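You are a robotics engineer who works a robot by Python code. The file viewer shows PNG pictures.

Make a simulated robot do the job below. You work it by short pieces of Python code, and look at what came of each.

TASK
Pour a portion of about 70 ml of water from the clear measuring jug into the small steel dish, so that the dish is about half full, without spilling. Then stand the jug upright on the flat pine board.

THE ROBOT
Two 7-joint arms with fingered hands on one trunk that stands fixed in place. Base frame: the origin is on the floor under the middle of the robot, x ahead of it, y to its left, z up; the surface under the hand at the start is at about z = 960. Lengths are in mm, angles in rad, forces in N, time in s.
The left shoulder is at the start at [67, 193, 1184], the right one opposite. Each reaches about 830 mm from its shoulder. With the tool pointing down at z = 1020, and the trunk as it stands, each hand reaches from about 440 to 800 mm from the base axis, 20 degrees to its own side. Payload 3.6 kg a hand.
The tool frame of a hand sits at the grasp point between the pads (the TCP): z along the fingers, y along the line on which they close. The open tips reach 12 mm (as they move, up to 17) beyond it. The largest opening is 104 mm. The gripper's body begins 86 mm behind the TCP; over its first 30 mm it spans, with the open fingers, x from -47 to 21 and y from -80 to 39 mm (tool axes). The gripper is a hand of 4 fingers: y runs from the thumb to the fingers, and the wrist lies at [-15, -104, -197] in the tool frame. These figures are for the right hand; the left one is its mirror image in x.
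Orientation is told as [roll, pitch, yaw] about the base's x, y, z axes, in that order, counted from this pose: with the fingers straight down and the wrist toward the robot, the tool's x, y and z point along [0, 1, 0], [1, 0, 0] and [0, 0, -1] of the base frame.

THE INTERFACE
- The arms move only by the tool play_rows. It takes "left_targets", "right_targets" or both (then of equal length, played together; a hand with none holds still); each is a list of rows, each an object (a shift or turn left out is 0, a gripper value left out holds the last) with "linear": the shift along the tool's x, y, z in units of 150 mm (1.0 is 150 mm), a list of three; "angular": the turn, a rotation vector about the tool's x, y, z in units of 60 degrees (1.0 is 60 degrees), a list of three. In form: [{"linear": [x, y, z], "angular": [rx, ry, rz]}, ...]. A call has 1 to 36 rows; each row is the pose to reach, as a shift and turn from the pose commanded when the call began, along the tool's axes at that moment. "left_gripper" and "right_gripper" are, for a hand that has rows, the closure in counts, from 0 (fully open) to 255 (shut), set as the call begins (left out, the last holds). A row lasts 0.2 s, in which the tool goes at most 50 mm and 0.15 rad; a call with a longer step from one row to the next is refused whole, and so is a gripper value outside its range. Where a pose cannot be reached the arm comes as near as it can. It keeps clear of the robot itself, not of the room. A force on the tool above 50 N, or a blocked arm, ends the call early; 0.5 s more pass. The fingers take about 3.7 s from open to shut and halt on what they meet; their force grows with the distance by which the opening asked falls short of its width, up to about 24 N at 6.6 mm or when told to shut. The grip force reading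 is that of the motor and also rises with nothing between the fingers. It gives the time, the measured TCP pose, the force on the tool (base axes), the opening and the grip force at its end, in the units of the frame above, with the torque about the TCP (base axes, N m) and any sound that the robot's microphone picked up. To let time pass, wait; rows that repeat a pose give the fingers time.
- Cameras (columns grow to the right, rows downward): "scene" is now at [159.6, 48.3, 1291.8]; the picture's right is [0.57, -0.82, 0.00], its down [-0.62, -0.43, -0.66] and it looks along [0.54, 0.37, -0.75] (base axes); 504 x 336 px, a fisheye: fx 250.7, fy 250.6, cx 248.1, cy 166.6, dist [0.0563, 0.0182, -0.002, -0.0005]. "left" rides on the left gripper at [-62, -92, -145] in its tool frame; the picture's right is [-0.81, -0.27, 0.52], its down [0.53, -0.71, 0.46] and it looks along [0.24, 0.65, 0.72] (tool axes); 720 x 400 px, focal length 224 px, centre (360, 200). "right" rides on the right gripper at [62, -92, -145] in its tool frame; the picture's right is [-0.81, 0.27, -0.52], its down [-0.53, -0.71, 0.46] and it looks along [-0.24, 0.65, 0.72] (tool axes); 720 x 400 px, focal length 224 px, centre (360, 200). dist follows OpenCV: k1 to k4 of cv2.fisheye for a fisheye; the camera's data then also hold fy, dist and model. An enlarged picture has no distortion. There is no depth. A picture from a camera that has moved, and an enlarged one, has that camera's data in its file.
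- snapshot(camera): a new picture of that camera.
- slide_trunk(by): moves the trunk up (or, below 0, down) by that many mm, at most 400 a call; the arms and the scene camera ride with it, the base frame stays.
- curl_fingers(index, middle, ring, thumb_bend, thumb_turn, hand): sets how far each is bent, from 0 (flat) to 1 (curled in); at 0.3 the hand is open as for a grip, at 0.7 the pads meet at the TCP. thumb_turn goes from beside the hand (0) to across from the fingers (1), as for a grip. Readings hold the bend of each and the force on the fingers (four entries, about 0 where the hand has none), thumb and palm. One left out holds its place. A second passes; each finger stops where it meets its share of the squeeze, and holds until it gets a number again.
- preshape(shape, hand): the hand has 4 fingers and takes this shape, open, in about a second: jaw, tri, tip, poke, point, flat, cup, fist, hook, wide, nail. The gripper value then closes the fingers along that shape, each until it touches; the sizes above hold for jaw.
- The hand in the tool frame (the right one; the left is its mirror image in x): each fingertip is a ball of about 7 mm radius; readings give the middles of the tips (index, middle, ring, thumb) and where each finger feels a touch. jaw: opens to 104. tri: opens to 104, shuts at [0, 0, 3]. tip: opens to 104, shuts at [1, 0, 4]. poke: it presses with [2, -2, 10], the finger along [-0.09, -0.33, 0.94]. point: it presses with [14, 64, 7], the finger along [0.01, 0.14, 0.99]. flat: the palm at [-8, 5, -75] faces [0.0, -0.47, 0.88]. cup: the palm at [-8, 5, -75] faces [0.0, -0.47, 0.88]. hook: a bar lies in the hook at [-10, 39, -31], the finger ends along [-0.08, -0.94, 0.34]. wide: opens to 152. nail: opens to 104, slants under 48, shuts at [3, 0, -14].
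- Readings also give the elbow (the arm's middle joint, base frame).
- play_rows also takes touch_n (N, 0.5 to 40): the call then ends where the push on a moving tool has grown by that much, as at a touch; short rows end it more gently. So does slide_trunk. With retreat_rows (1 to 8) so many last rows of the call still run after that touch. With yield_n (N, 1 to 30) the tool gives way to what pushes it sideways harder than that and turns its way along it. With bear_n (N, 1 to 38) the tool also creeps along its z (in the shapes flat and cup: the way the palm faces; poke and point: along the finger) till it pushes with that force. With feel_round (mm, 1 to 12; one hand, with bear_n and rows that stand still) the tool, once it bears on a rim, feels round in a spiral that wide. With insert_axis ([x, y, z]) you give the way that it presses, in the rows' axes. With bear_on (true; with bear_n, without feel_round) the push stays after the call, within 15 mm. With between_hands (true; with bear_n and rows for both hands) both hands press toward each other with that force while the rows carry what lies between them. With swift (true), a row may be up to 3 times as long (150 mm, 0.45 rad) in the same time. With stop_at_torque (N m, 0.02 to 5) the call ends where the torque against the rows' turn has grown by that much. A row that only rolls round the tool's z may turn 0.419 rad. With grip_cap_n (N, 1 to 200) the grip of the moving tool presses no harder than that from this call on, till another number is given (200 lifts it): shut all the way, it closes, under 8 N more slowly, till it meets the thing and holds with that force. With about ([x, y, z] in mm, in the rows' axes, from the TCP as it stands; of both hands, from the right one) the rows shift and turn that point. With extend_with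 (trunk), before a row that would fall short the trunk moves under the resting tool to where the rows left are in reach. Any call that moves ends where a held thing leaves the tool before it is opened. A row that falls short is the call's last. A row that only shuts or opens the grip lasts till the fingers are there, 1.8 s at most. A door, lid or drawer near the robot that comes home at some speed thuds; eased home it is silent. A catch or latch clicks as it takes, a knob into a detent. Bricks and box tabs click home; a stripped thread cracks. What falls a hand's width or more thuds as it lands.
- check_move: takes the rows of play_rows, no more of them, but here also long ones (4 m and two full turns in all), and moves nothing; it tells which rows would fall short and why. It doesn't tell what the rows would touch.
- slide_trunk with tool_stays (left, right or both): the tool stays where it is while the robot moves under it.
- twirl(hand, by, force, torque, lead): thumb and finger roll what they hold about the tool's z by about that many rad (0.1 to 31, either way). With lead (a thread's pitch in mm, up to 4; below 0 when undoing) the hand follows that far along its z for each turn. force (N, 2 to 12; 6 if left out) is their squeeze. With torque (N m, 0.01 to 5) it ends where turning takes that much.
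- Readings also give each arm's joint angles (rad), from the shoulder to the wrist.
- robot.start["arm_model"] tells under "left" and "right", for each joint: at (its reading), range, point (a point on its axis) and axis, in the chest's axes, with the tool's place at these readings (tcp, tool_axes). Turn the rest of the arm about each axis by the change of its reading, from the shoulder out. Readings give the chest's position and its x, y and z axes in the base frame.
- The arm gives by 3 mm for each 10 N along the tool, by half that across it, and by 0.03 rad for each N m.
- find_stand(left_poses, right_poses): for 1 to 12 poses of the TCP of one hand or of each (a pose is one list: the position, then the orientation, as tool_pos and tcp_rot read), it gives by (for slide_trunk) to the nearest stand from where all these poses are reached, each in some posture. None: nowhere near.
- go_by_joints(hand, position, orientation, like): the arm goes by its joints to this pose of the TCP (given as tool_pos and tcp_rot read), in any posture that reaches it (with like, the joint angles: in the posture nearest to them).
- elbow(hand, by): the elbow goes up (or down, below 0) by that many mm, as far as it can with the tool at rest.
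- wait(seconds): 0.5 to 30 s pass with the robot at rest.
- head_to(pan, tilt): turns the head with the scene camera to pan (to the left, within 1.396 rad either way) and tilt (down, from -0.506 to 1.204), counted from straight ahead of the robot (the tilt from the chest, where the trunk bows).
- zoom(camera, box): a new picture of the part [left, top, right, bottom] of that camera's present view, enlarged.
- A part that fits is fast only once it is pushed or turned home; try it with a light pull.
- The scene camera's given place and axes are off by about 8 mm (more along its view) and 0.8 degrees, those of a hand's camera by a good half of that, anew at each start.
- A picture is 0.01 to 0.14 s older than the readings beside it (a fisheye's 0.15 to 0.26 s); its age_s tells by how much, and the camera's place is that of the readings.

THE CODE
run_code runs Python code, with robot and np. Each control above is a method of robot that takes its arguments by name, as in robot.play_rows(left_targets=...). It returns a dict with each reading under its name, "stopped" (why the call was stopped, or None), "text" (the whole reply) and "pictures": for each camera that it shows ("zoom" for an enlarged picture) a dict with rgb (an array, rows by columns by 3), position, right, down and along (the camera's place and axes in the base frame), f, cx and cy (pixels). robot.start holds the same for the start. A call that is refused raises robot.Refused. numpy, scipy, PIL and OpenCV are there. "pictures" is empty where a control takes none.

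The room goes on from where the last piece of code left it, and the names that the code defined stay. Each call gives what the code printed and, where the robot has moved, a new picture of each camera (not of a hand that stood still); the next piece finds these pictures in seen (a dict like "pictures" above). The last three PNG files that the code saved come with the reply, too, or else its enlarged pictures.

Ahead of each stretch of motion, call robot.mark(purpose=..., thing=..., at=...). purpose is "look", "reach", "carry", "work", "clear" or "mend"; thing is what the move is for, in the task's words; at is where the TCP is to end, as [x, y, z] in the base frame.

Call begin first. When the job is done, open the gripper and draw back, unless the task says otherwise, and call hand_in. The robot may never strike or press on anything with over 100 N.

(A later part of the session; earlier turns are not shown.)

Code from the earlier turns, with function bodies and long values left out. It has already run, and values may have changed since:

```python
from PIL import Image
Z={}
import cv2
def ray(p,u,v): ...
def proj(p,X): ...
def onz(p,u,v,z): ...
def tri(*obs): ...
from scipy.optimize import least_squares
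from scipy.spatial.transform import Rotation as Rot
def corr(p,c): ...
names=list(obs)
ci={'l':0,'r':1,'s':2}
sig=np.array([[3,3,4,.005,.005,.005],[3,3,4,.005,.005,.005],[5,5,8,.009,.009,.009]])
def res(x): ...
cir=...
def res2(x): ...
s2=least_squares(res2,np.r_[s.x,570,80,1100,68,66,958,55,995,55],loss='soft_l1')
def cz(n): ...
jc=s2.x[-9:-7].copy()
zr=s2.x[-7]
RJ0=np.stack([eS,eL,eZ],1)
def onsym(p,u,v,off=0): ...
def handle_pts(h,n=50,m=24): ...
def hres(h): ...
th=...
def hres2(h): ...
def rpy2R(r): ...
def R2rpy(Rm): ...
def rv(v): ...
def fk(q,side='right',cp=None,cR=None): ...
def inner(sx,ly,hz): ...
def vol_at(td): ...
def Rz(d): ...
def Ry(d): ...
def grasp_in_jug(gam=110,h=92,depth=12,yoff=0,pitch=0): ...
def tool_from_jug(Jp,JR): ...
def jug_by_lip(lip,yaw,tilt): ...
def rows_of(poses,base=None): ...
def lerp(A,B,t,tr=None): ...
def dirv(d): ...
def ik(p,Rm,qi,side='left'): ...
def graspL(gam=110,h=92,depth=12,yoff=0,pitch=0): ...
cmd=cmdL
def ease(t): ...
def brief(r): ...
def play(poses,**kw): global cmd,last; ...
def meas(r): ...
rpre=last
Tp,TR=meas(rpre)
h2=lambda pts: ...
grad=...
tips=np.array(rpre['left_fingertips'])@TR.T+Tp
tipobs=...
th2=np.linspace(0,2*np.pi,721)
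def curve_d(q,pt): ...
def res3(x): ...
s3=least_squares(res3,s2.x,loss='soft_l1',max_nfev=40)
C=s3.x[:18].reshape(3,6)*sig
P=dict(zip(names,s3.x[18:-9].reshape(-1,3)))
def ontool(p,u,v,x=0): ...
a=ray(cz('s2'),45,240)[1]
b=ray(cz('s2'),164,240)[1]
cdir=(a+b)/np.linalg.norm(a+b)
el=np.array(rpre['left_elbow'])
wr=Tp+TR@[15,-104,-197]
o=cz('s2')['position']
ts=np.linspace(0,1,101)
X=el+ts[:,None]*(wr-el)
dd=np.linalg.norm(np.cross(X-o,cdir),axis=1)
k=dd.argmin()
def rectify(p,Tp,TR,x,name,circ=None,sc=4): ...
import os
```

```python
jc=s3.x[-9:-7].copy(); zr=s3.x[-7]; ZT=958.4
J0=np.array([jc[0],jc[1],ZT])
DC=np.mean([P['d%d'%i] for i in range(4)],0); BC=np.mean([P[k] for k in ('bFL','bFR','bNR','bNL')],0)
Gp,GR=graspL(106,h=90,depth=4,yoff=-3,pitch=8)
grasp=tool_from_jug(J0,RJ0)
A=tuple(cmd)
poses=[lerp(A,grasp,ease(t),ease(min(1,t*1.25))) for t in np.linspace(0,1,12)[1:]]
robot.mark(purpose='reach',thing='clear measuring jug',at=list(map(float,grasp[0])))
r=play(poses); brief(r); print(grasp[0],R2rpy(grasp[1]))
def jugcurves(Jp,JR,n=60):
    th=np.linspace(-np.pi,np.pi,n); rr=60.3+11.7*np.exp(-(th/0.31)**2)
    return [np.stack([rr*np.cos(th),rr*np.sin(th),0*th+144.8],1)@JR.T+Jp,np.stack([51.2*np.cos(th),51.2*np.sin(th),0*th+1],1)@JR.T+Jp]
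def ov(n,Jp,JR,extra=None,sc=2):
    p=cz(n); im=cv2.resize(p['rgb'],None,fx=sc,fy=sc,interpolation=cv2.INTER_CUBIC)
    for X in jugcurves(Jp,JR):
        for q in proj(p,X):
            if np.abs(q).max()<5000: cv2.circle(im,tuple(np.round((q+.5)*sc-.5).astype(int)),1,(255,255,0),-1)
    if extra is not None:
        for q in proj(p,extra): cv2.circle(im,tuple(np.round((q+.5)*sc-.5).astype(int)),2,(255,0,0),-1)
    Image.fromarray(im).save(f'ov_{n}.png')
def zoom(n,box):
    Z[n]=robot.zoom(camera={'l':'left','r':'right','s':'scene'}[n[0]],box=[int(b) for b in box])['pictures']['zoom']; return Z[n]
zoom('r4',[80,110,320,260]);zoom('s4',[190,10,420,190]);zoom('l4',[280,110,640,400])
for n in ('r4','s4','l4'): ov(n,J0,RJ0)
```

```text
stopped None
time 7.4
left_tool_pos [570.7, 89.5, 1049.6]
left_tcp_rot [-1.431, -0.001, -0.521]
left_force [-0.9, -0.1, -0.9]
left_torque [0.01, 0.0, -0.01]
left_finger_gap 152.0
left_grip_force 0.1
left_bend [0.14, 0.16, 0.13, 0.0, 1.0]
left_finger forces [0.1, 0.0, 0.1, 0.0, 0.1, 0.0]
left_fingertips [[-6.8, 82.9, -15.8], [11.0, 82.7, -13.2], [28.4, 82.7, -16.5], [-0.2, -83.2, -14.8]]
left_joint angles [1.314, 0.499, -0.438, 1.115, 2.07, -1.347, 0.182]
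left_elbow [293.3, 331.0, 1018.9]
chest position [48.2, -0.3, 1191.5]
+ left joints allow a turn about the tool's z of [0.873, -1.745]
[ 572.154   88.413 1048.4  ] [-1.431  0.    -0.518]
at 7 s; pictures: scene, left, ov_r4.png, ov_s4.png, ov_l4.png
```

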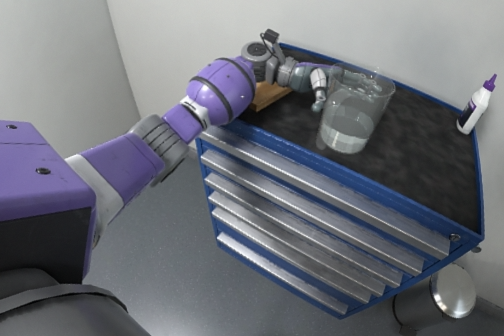

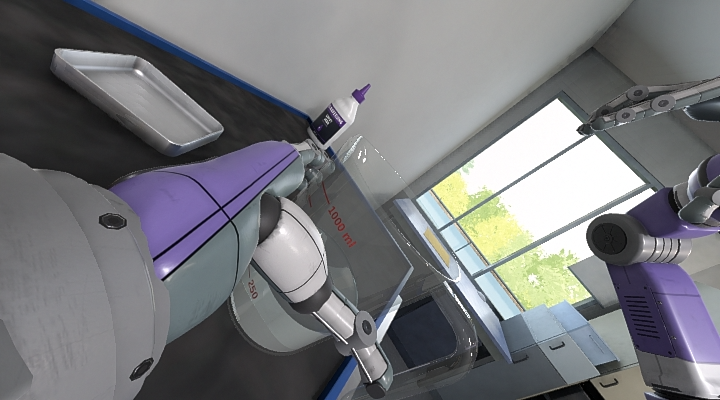

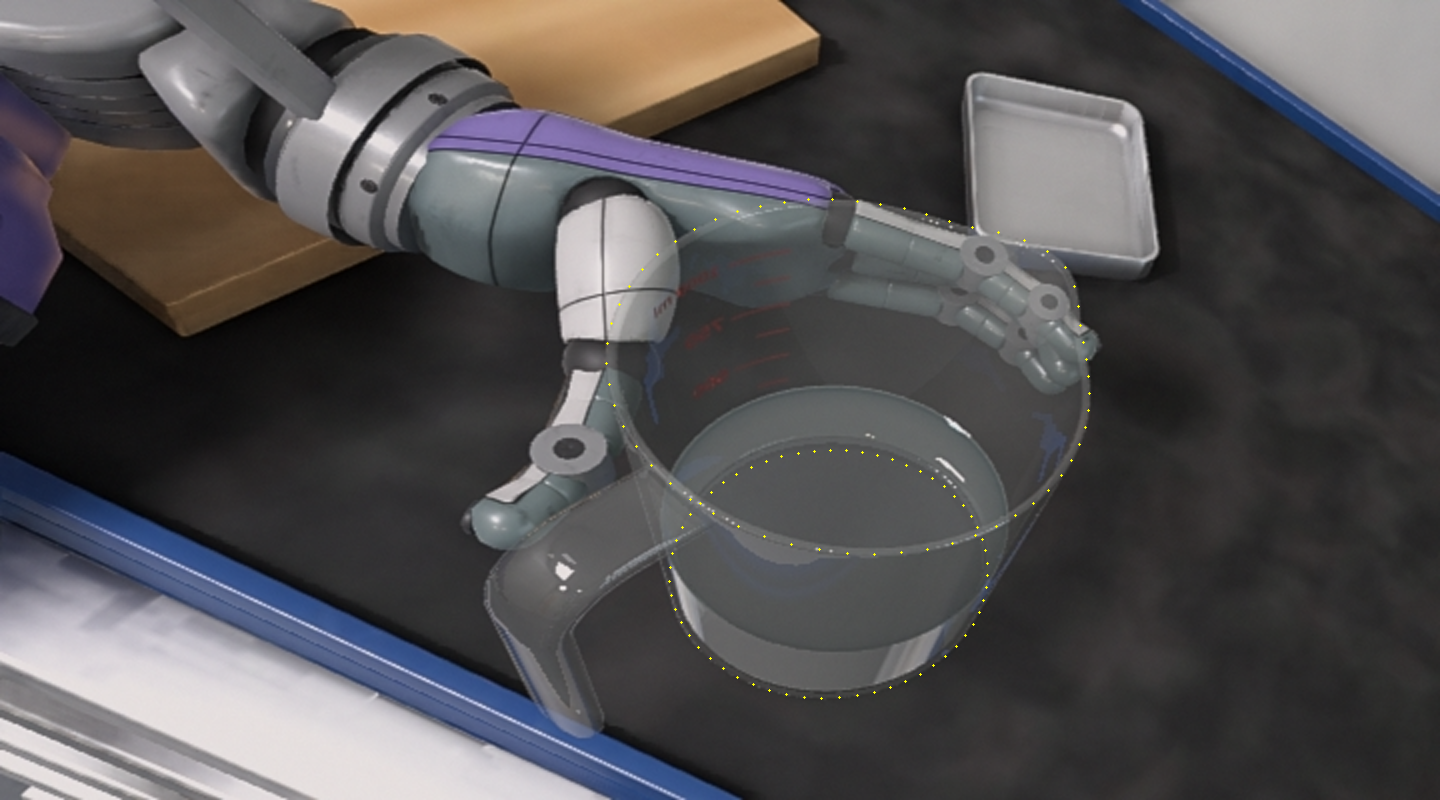

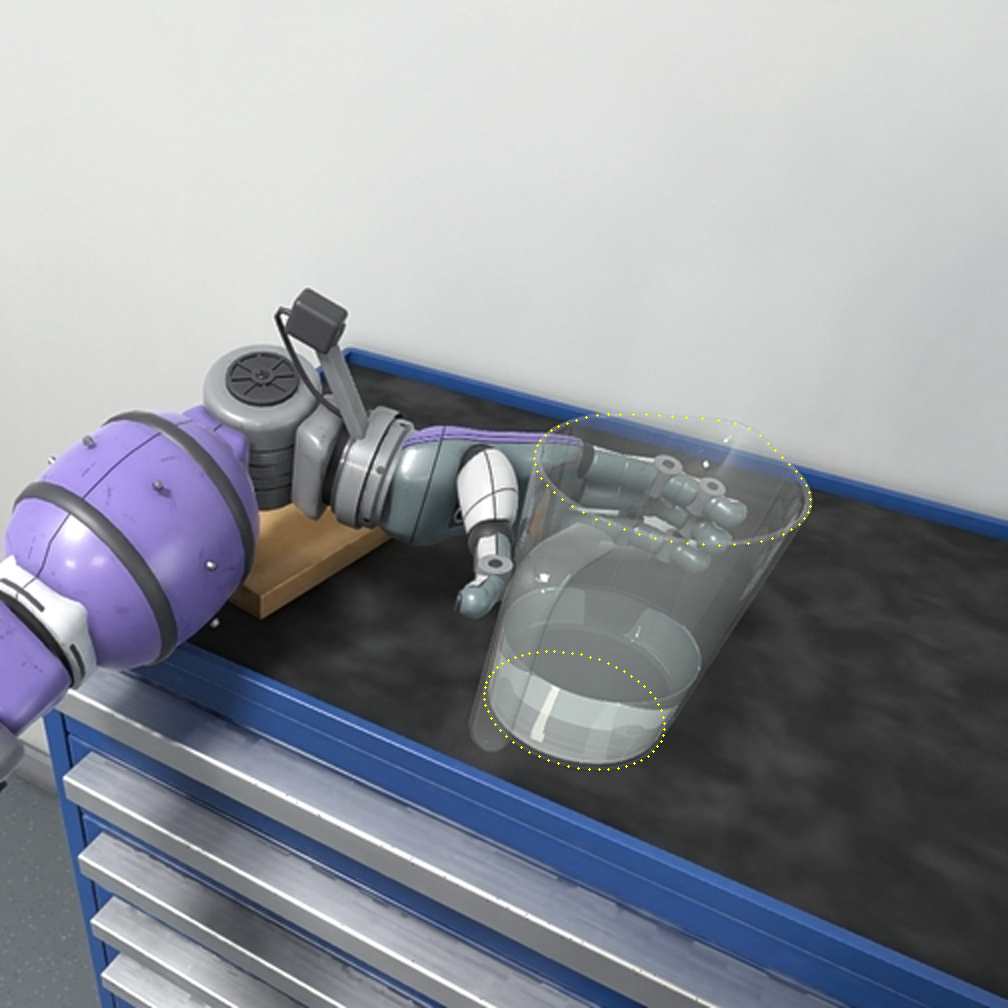

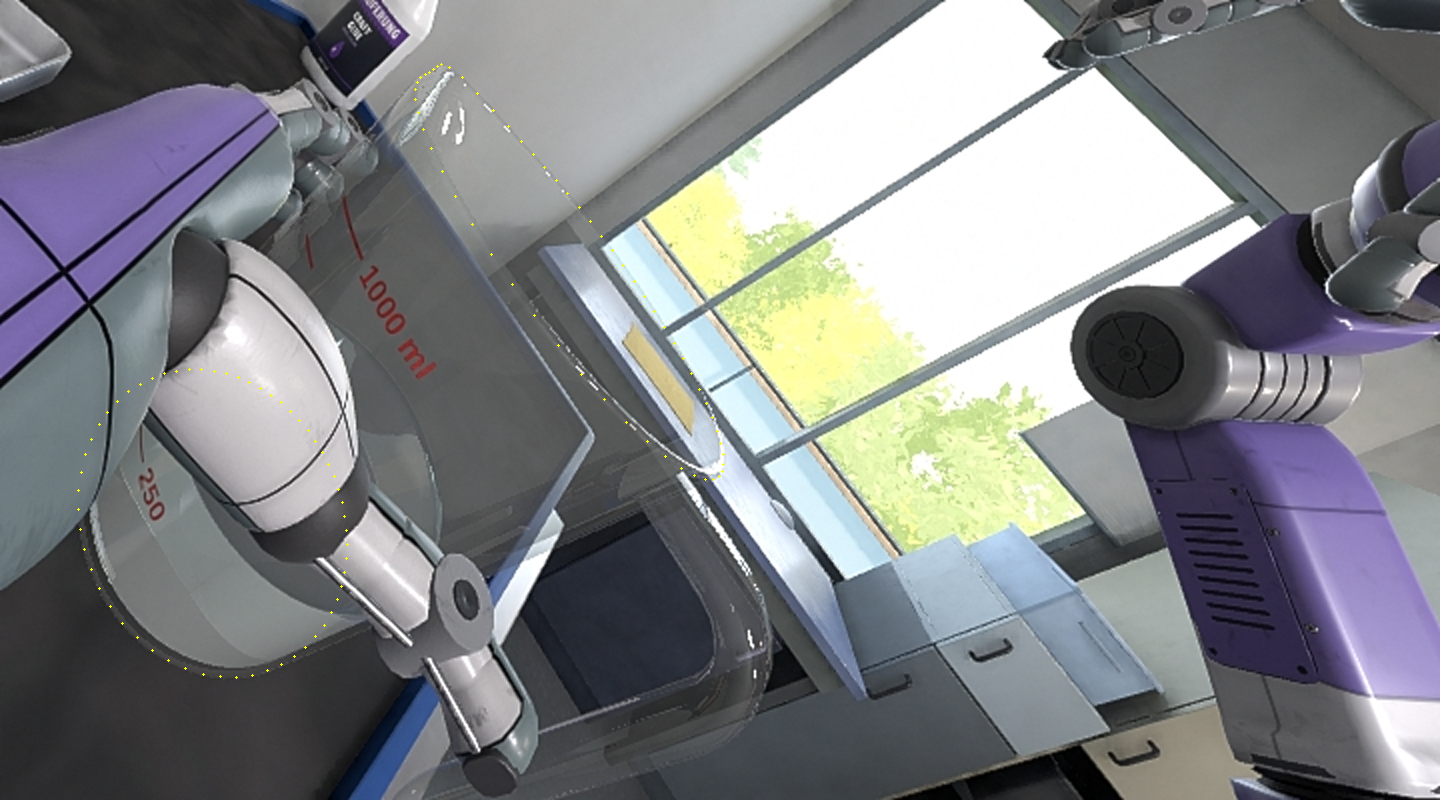

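```python
zoom('ld2',[35,40,245,165]); Image.fromarray(cv2.resize(Z['ld2']['rgb'],None,fx=2,fy=2,interpolation=cv2.INTER_CUBIC)).save('dish.png')
zh=grasp[1][:,2]*[1,1,0]; zh/=np.linalg.norm(zh)
g2=(cmd[0]+3*zh,cmd[1].copy())
A=tuple(cmd)
robot.mark(purpose='reach',thing='clear measuring jug',at=list(map(float,g2[0])))
r=play([lerp(A,g2,.5),g2]+[g2]*8,left_gripper=255); brief(r)
zoom('r5',[80,110,320,260]);zoom('l5',[220,120,500,400])
for n in ('r5','l5'): ov(n,J0,RJ0)
```

```text
stopped None
time 9.9
left_tool_pos [570.2, 86.0, 1049.7]
left_tcp_rot [-1.437, -0.007, -0.52]
left_force [1.7, -1.6, -0.8]
left_torque [-0.23, -0.09, 0.02]
left_finger_gap 115.1
left_grip_force 23.5
left_bend [0.27, 0.31, 0.31, 0.17, 0.97]
left_finger forces [16.3, 12.9, 3.9, 0.1, 30.4, 0.0]
left_fingertips [[-7.8, 66.1, -2.4], [10.6, 57.9, 3.4], [28.4, 58.6, 0.2], [-1.7, -64.6, -1.0]]
left_joint angles [1.302, 0.496, -0.435, 1.133, 2.07, -1.337, 0.183]
left_elbow [292.4, 330.9, 1011.9]
chest position [48.4, -0.3, 1191.5]
+ left_mean force [0.85, -0.08, 0.23]
+ left_touch [[-9.2, 60.7, -19.8], [11.3, 55.1, 0.9], [26.3, 54.1, -1.1], [-3.3, -51.3, -31.0]]
+ right_mean force [0.25, 0.05, 0.01]
+ left joints allow a turn about the tool's z of [0.873, -1.745]
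at 10 s; pictures: scene, left, dish.png, ov_r5.png, ov_l5.png
```

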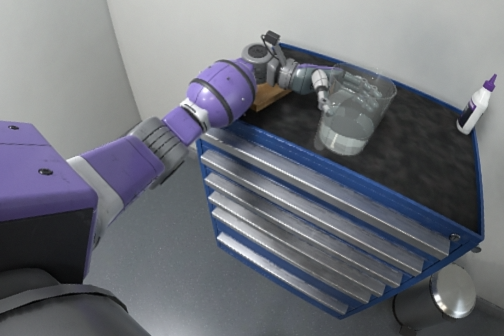

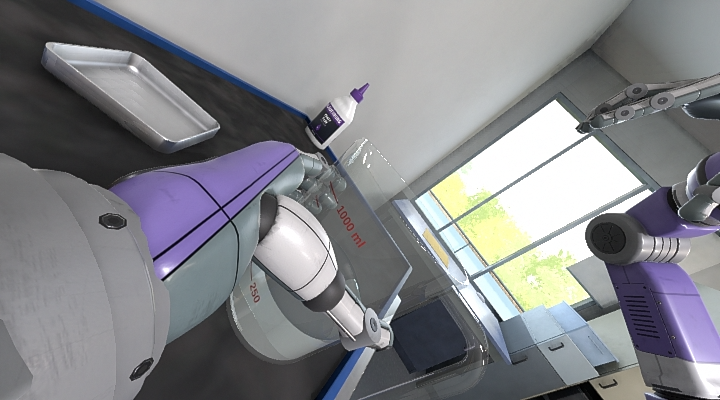

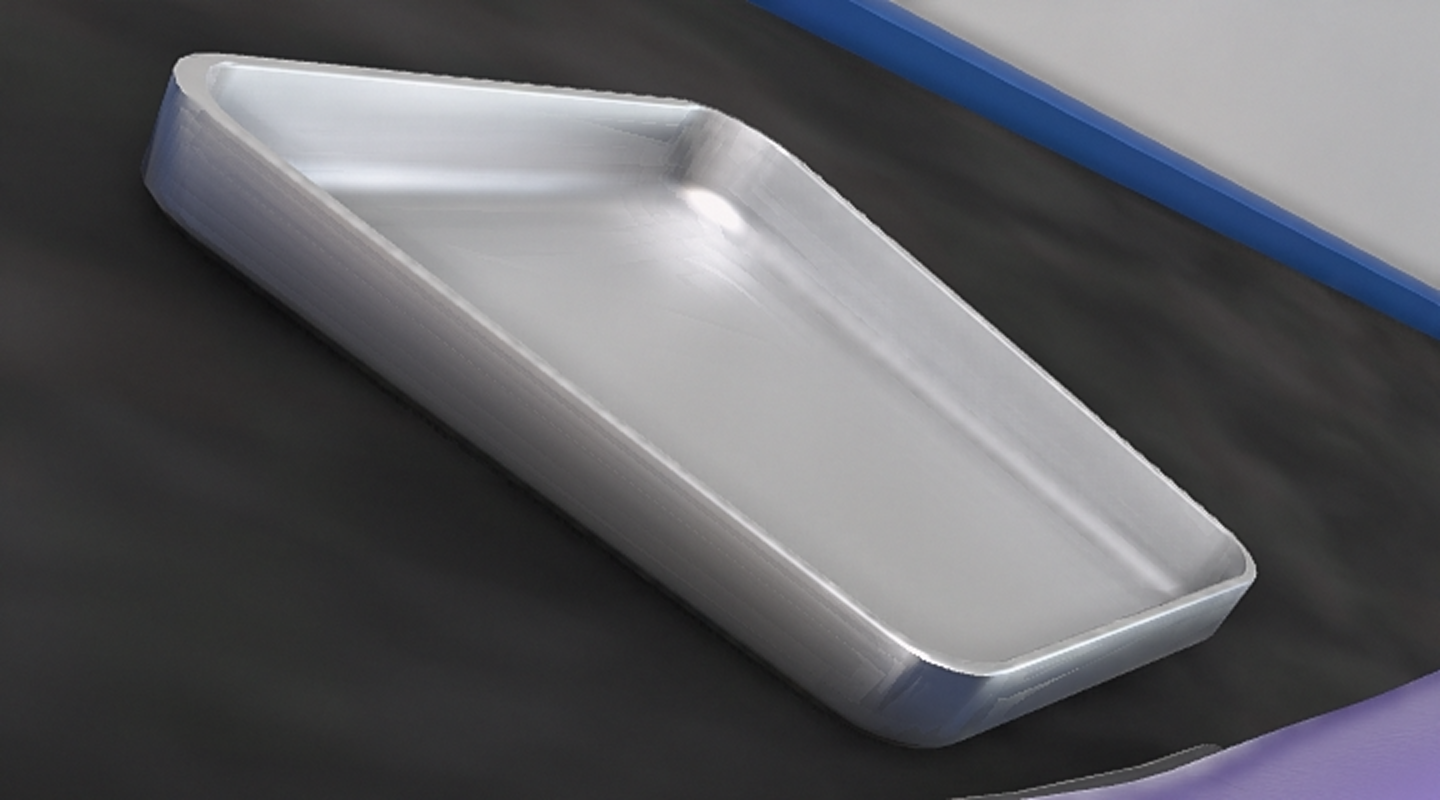

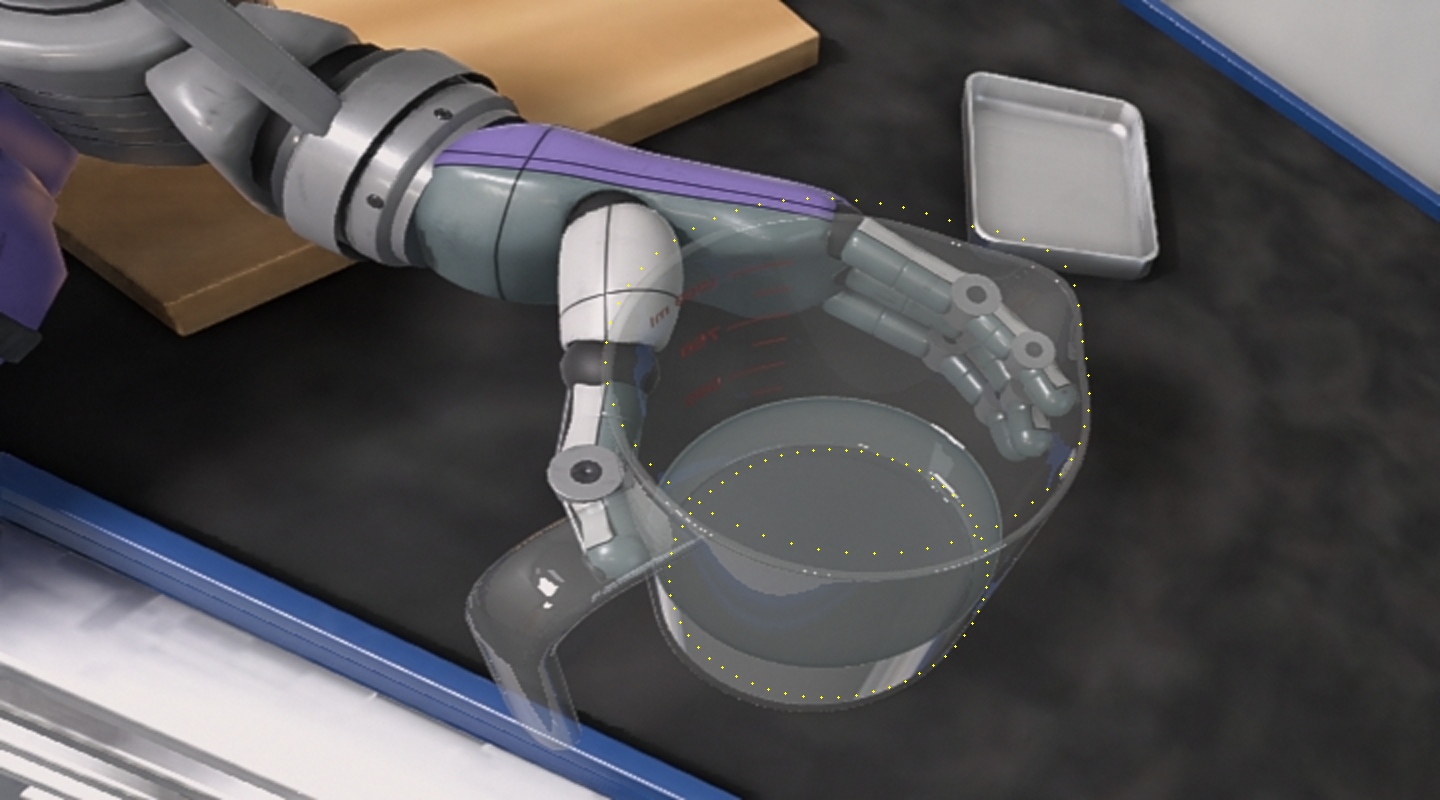

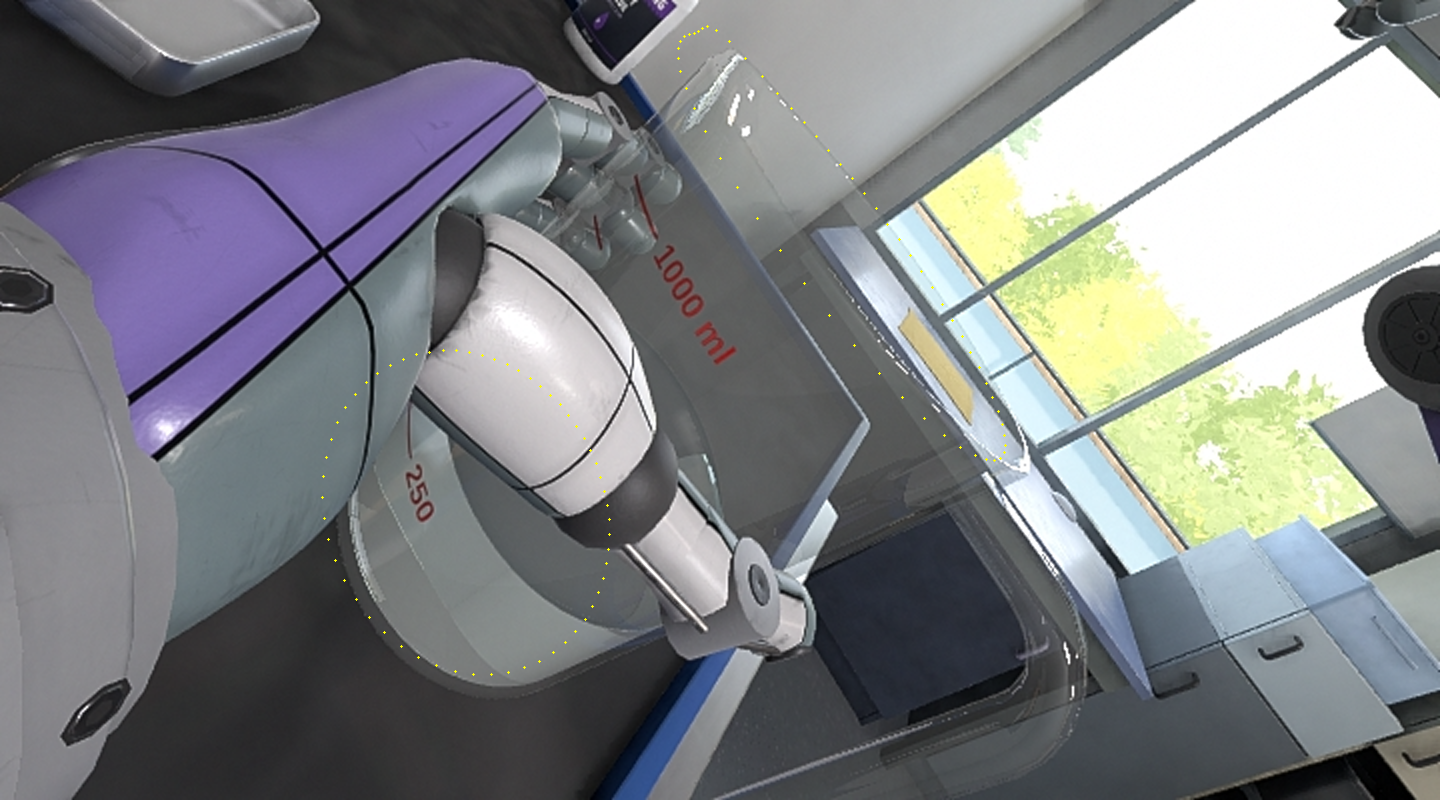

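```python
def redmap(p):
    a=p['rgb'].astype(np.float32); return np.clip(a[...,0]-np.maximum(a[...,1],a[...,2])-8,0,None)
def marks(tag=''):
    p=zoom('lm',[220,150,420,330]); m=redmap(p); out=[]
    from scipy import ndimage as ni
    lab,n=ni.label(ni.binary_dilation(m>10,iterations=5))
    for i in range(1,n+1):
        w=m*(lab==i)
        if w.sum()>1500: cy,cx=ni.center_of_mass(w); out.append((round(cx,1),round(cy,1),int(w.sum())))
    print('marks',tag,out); return out
marks('before')
A=tuple(cmd); up=(A[0]+[0,0,25],A[1])
robot.mark(purpose='carry',thing='clear measuring jug',at=list(map(float,up[0])))
r=play([lerp(A,up,ease(t)) for t in np.linspace(0,1,7)[1:]]); brief(r)
marks('lifted')
r=robot.wait(seconds=4); last=r; brief(r)
marks('waited')
zoom('r6',[130,110,310,255]);zoom('l6',[220,120,500,400]);zoom('s6',[300,35,420,165])
for n in ('r6','l6','s6'): ov(n,J0+[-4,-2,25],RJ0)
```

```text
marks before [(np.float64(390.7), np.float64(96.2), 8085), (np.float64(353.2), np.float64(113.3), 1810), (np.float64(417.7), np.float64(154.3), 41928), (np.float64(444.8), np.float64(200.5), 26670), (np.float64(214.7), np.float64(317.0), 14532)]
stopped None
time 11.4
left_tool_pos [569.4, 85.9, 1074.1]
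left_tcp_rot [-1.432, -0.001, -0.519]
left_force [-0.4, 0.4, -5.5]
left_torque [0.0, -0.03, 0.01]
left_finger_gap 114.7
left_grip_force 24.3
left_bend [0.28, 0.31, 0.31, 0.18, 0.97]
left_finger forces [16.1, 13.8, 6.0, 0.0, 34.3, 0.0]
left_fingertips [[-5.9, 64.7, -2.4], [12.6, 58.5, 3.5], [27.7, 57.9, 0.0], [0.0, -65.4, -1.7]]
left_joint angles [1.335, 0.508, -0.433, 1.168, 2.063, -1.335, 0.251]
left_elbow [295.2, 335.9, 1022.3]
chest position [48.6, -0.2, 1191.5]
+ left_touch [[-8.1, 58.9, -18.4], [11.8, 55.0, 0.8], [28.1, 53.6, -2.1], [-2.4, -50.9, -31.7]]
+ left joints allow a turn about the tool's z of [0.873, -1.745]
marks lifted [(np.float64(401.3), np.float64(95.2), 10175), (np.float64(362.0), np.float64(113.0), 2976), (np.float64(438.3), np.float64(171.7), 73001), (np.float64(210.5), np.float64(315.7), 13544)]
stopped None
time 15.4
left_tool_pos [569.4, 85.8, 1073.8]
left_tcp_rot [-1.434, -0.003, -0.519]
left_force [0.3, 0.5, -4.1]
left_torque [-0.03, -0.01, -0.01]
left_finger_gap 114.2
left_grip_force 24.3
left_bend [0.28, 0.31, 0.31, 0.18, 0.97]
left_finger forces [17.1, 13.1, 5.2, 0.1, 34.6, 0.0]
left_fingertips [[-5.9, 64.7, -2.4], [11.8, 58.1, 5.4], [27.7, 57.9, 0.0], [0.0, -65.4, -1.7]]
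left_joint angles [1.335, 0.508, -0.433, 1.168, 2.063, -1.335, 0.251]
left_elbow [295.2, 335.9, 1022.3]
chest position [48.6, -0.1, 1191.5]
+ left_mean force [-0.01, 0.1, -4.98]
+ left_touch [[-7.6, 59.0, -18.1], [10.6, 54.9, 1.0], [28.1, 54.8, -0.7], [-2.7, -51.8, -30.4]]
+ right_mean force [0.11, -0.05, -0.01]
marks waited [(np.float64(401.7), np.float64(95.6), 9700), (np.float64(362.3), np.float64(112.3), 3005), (np.float64(438.4), np.float64(171.6), 73812), (np.float64(211.1), np.float64(316.3), 13344)]
at 15 s; pictures: scene, left, ov_r6.png, ov_l6.png, ov_s6.png
```

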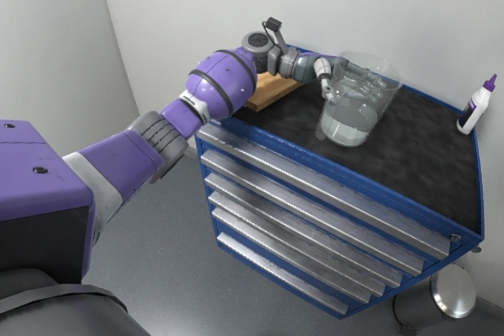

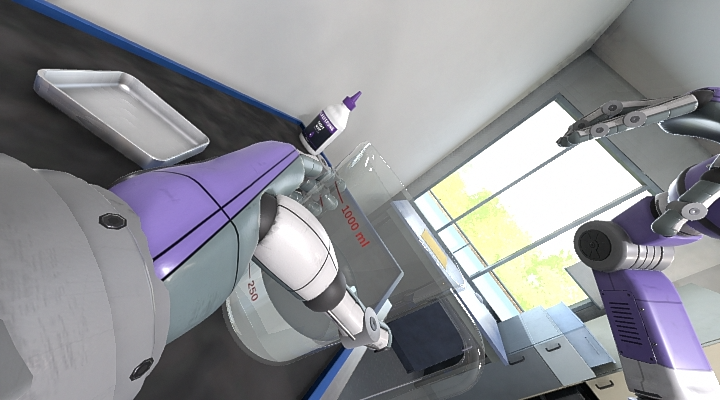

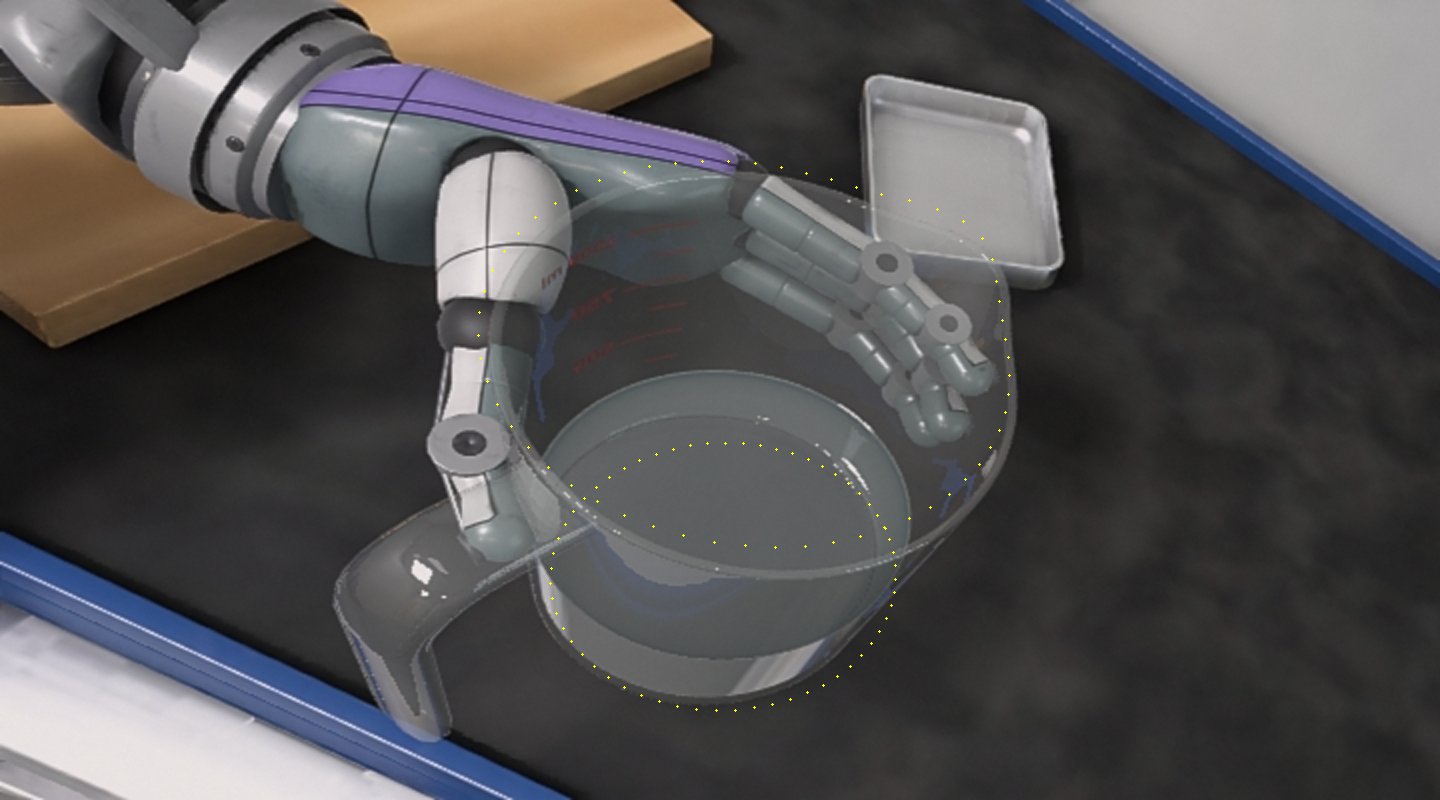

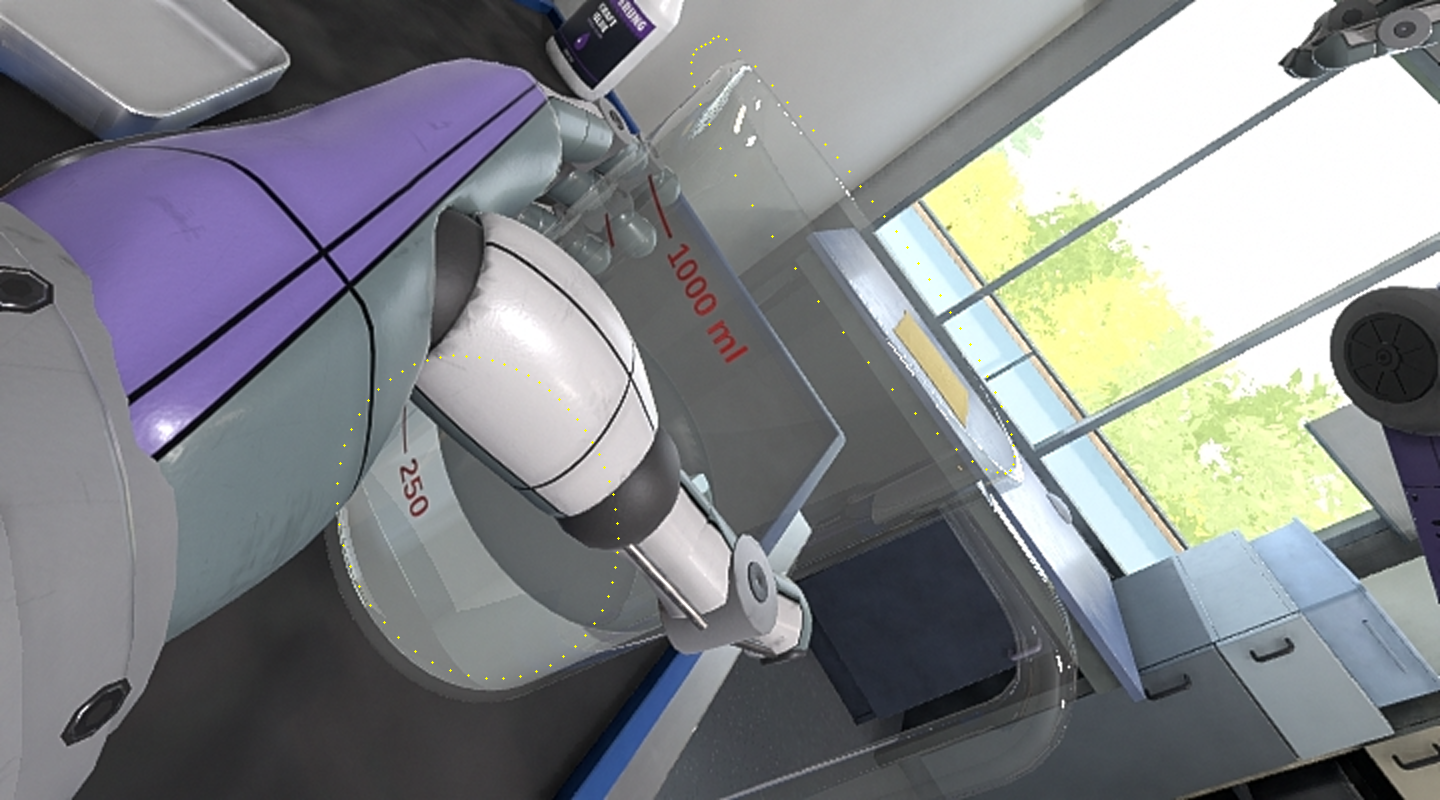

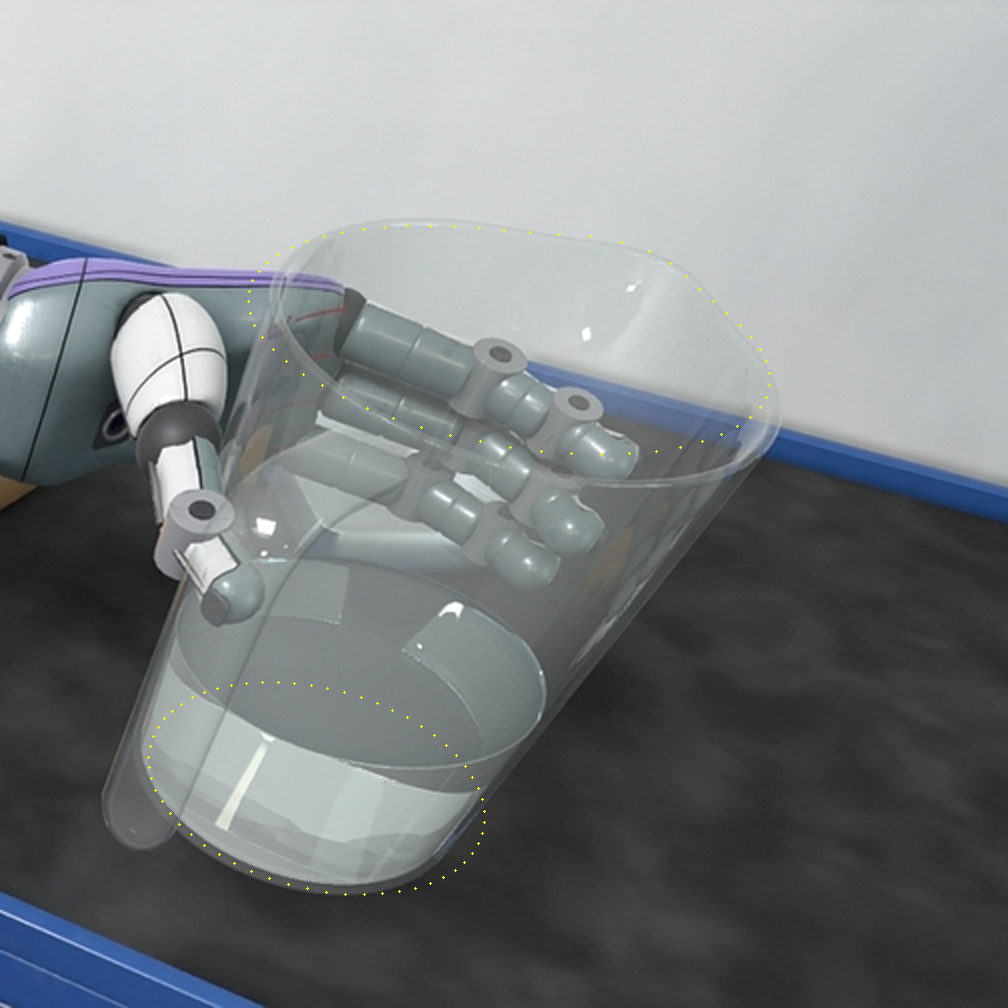

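```python
rl=last; Tp,TR=meas(rl)
GM=np.array([RJ0.T@(tri((cz('l2'),*a),(cz('rm'),*b))[0]-J0) for a,b in grad]); print(GM)
HE=RJ0.T@(tri((cz('lh'),450,375),(cz('rh'),165,357),(cz('sh'),91,385))[0]-J0); print(HE)
def fitjug(rim,base,pts,Jp,JR,wts={}):
    def f(x):
        p_,R_=Jp+x[:3],rv(x[3:]/100)@JR; cv=jugcurves(p_,R_,900); r=[]
        for X,dd in zip(cv,(rim,base)):
            for n,pp in dd.items():
                q=proj(cz(n),X); r+=[curve_d(q,pt)/wts.get(n[0],1.5) for pt in h2(pp)]
        for n,X,pt in pts: r+=list((proj(cz(n),R_@X+p_)[0]-h2([pt])[0])/wts.get(n[0],1.5))
        return np.array(r)
    s=least_squares(f,np.zeros(6),loss='soft_l1'); print('cost',s.cost,np.round(s.fun,1))
    return Jp+s.x[:3],rv(s.x[3:]/100)@JR
Jp1,JR1=fitjug({'r6':[(490,325),(520,258),(580,203),(720,172),(800,181),(1018,400),(1005,470),(950,535),(785,580),(680,563),(570,503),(510,420),(985,255),(1005,282),(1012,330)],
 'l6':[(738,60),(800,125),(850,190),(1020,485)],
 's6':[(272,295),(300,248),(410,218),(550,233),(640,245),(690,272),(750,345),(781,420),(750,466),(630,489),(480,465),(330,390)]},
 {'r6':[(705,703),(600,678),(545,625),(800,680)],'l6':[(325,540),(345,600),(400,665),(490,701),(540,696)],'s6':[(345,895),(250,873),(420,877)]},
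 [('l6',GM[0],(650,176)),('l6',GM[5],(670,237)),('l6',GM[1],(606,214)),('r6',GM[0],(696,223)),('r6',GM[4],(682,330)),('s6',HE,(138,820)),('r6',HE,(422,722))],J0+[-4,-2,25],RJ0,{'s':2.5})
print(Jp1,np.degrees(Rot.from_matrix(JR1).as_euler('xyz')))
Gp,GR=JR1.T@(Tp-Jp1),JR1.T@TR; print(Gp,GR)
for n in ('r6','l6'): ov(n,Jp1,JR1,GM@JR1.T+Jp1)
# dish model
def dishcurve(c,yaw,a,b,rad,z,n=25):
    pts=[]
    for k,(sx,sy) in enumerate([(1,1),(-1,1),(-1,-1),(1,-1)]):
        t=np.linspace(0,np.pi/2,n)+k*np.pi/2
        pts.append(np.stack([sx*(a-rad)+rad*np.cos(t),sy*(b-rad)+rad*np.sin(t)],1))
    out=[]
    for k in range(4):
        out+= [pts[k], np.linspace(pts[k][-1],pts[(k+1)%4][0],3*n)[1:-1]]
    X=np.vstack(out); X=np.c_[X,np.zeros(len(X))]@Rz(yaw).T+[c[0],c[1],z]; return X
dobs={'ld2':h2([(300,59),(500,79),(690,99),(790,152),(1000,332),(1220,523),(1255,572),(173,68),(200,52)]),
 'ld':[(300,98.5),(400,101.5),(500,104.5),(240,117),(200,187),(168,241),(268,98),(163,250)],
 'rd':[(300,85),(420,108),(455,150),(470,275),(255,76),(448,119)]}
dmid={'ld2':h2([(250,143),(450,295),(700,486),(900,642),(1100,638),(1200,602)]),'ld':[(200,264),(300,275),(400,287),(450,250),(500,158)],'rd':[(240,110),(246,240),(330,291),(430,303)]}
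def fd(x):
    r=[]
    for dd,o in ((dobs,0),(dmid,0.8)):
        X=dishcurve(x[:2],x[2],x[3]-o,x[4]-o,x[5]-o,x[6])
        for n,pp in dd.items():
            q=proj(cz(n),X); r+=[curve_d(q,pt) for pt in pp]
    return np.array(r)
sd=least_squares(fd,[DC[0],DC[1],34.7,50,40,9,978],loss='soft_l1'); D=sd.x; print(D,np.round(sd.fun,1))
ov('ld2',J0,RJ0,np.vstack([dishcurve(D[:2],*D[2:],n=4),dishcurve(D[:2],D[2],D[3]-1.5,D[4]-1.5,D[5],ZT+1,n=4)]))
```

```text
[[ 21.958  54.414 121.558]
 [ 21.744  53.588 108.271]
 [ 21.385  52.805  94.953]
 [ 20.983  51.887  80.86 ]
 [ 20.557  51.33   66.37 ]
 [  4.427  58.668 121.337]
 [  4.056  57.055  94.8  ]]
[-94.732  -0.169  34.528]
cost 19.832698327255766 [ 0.6 -0.   0.8 -0.1  0.2  0.4  1.3  1.4  0.4  0.4  0.3 -1.2 -1.1  0.3  0.9 -1.6  0.9  0.9  2.4 -0.3 -0.   0.8  1.   1.7  1.3  0.7  0.2  0.2 -0.3  0.   0.2
 -0.7 -0.1 -0.1 -0.4  0.4  0.6 -0.1  1.7  4.6 -0.1 -0.7  0.1  1.  -0.7  1.5 -0.1  1.  -0.6 -0.4  0.6 -1.3  0.3 -0.1  2.2 -1.  -1. ]
[572.086  95.247 983.208] [  5.239   0.079 -14.95 ]
[-0.283 -1.507 91.11 ] [[ 0.039  0.967 -0.252]
 [ 0.04  -0.254 -0.966]
 [-0.998  0.028 -0.049]]
[793.83  130.006  34.828  50.346  40.513   9.818 975.292] [-1.  -1.6 -2.2 -1.8 -1.  -1.1  0.2 -1.4 -1.9  1.   1.1  1.3  1.1  0.6  1.2  1.5  2.7  1.3  2.3 -1.1 -2.2  2.6  2.9  1.   0.3 -0.1  1.   4.   4.6 -2.6 -3.
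 -2.6 -1.5 -1.   1.4  2.5 -0.4 -1.3]
at 15 s; pictures: ov_r6.png, ov_l6.png, ov_ld2.png
```

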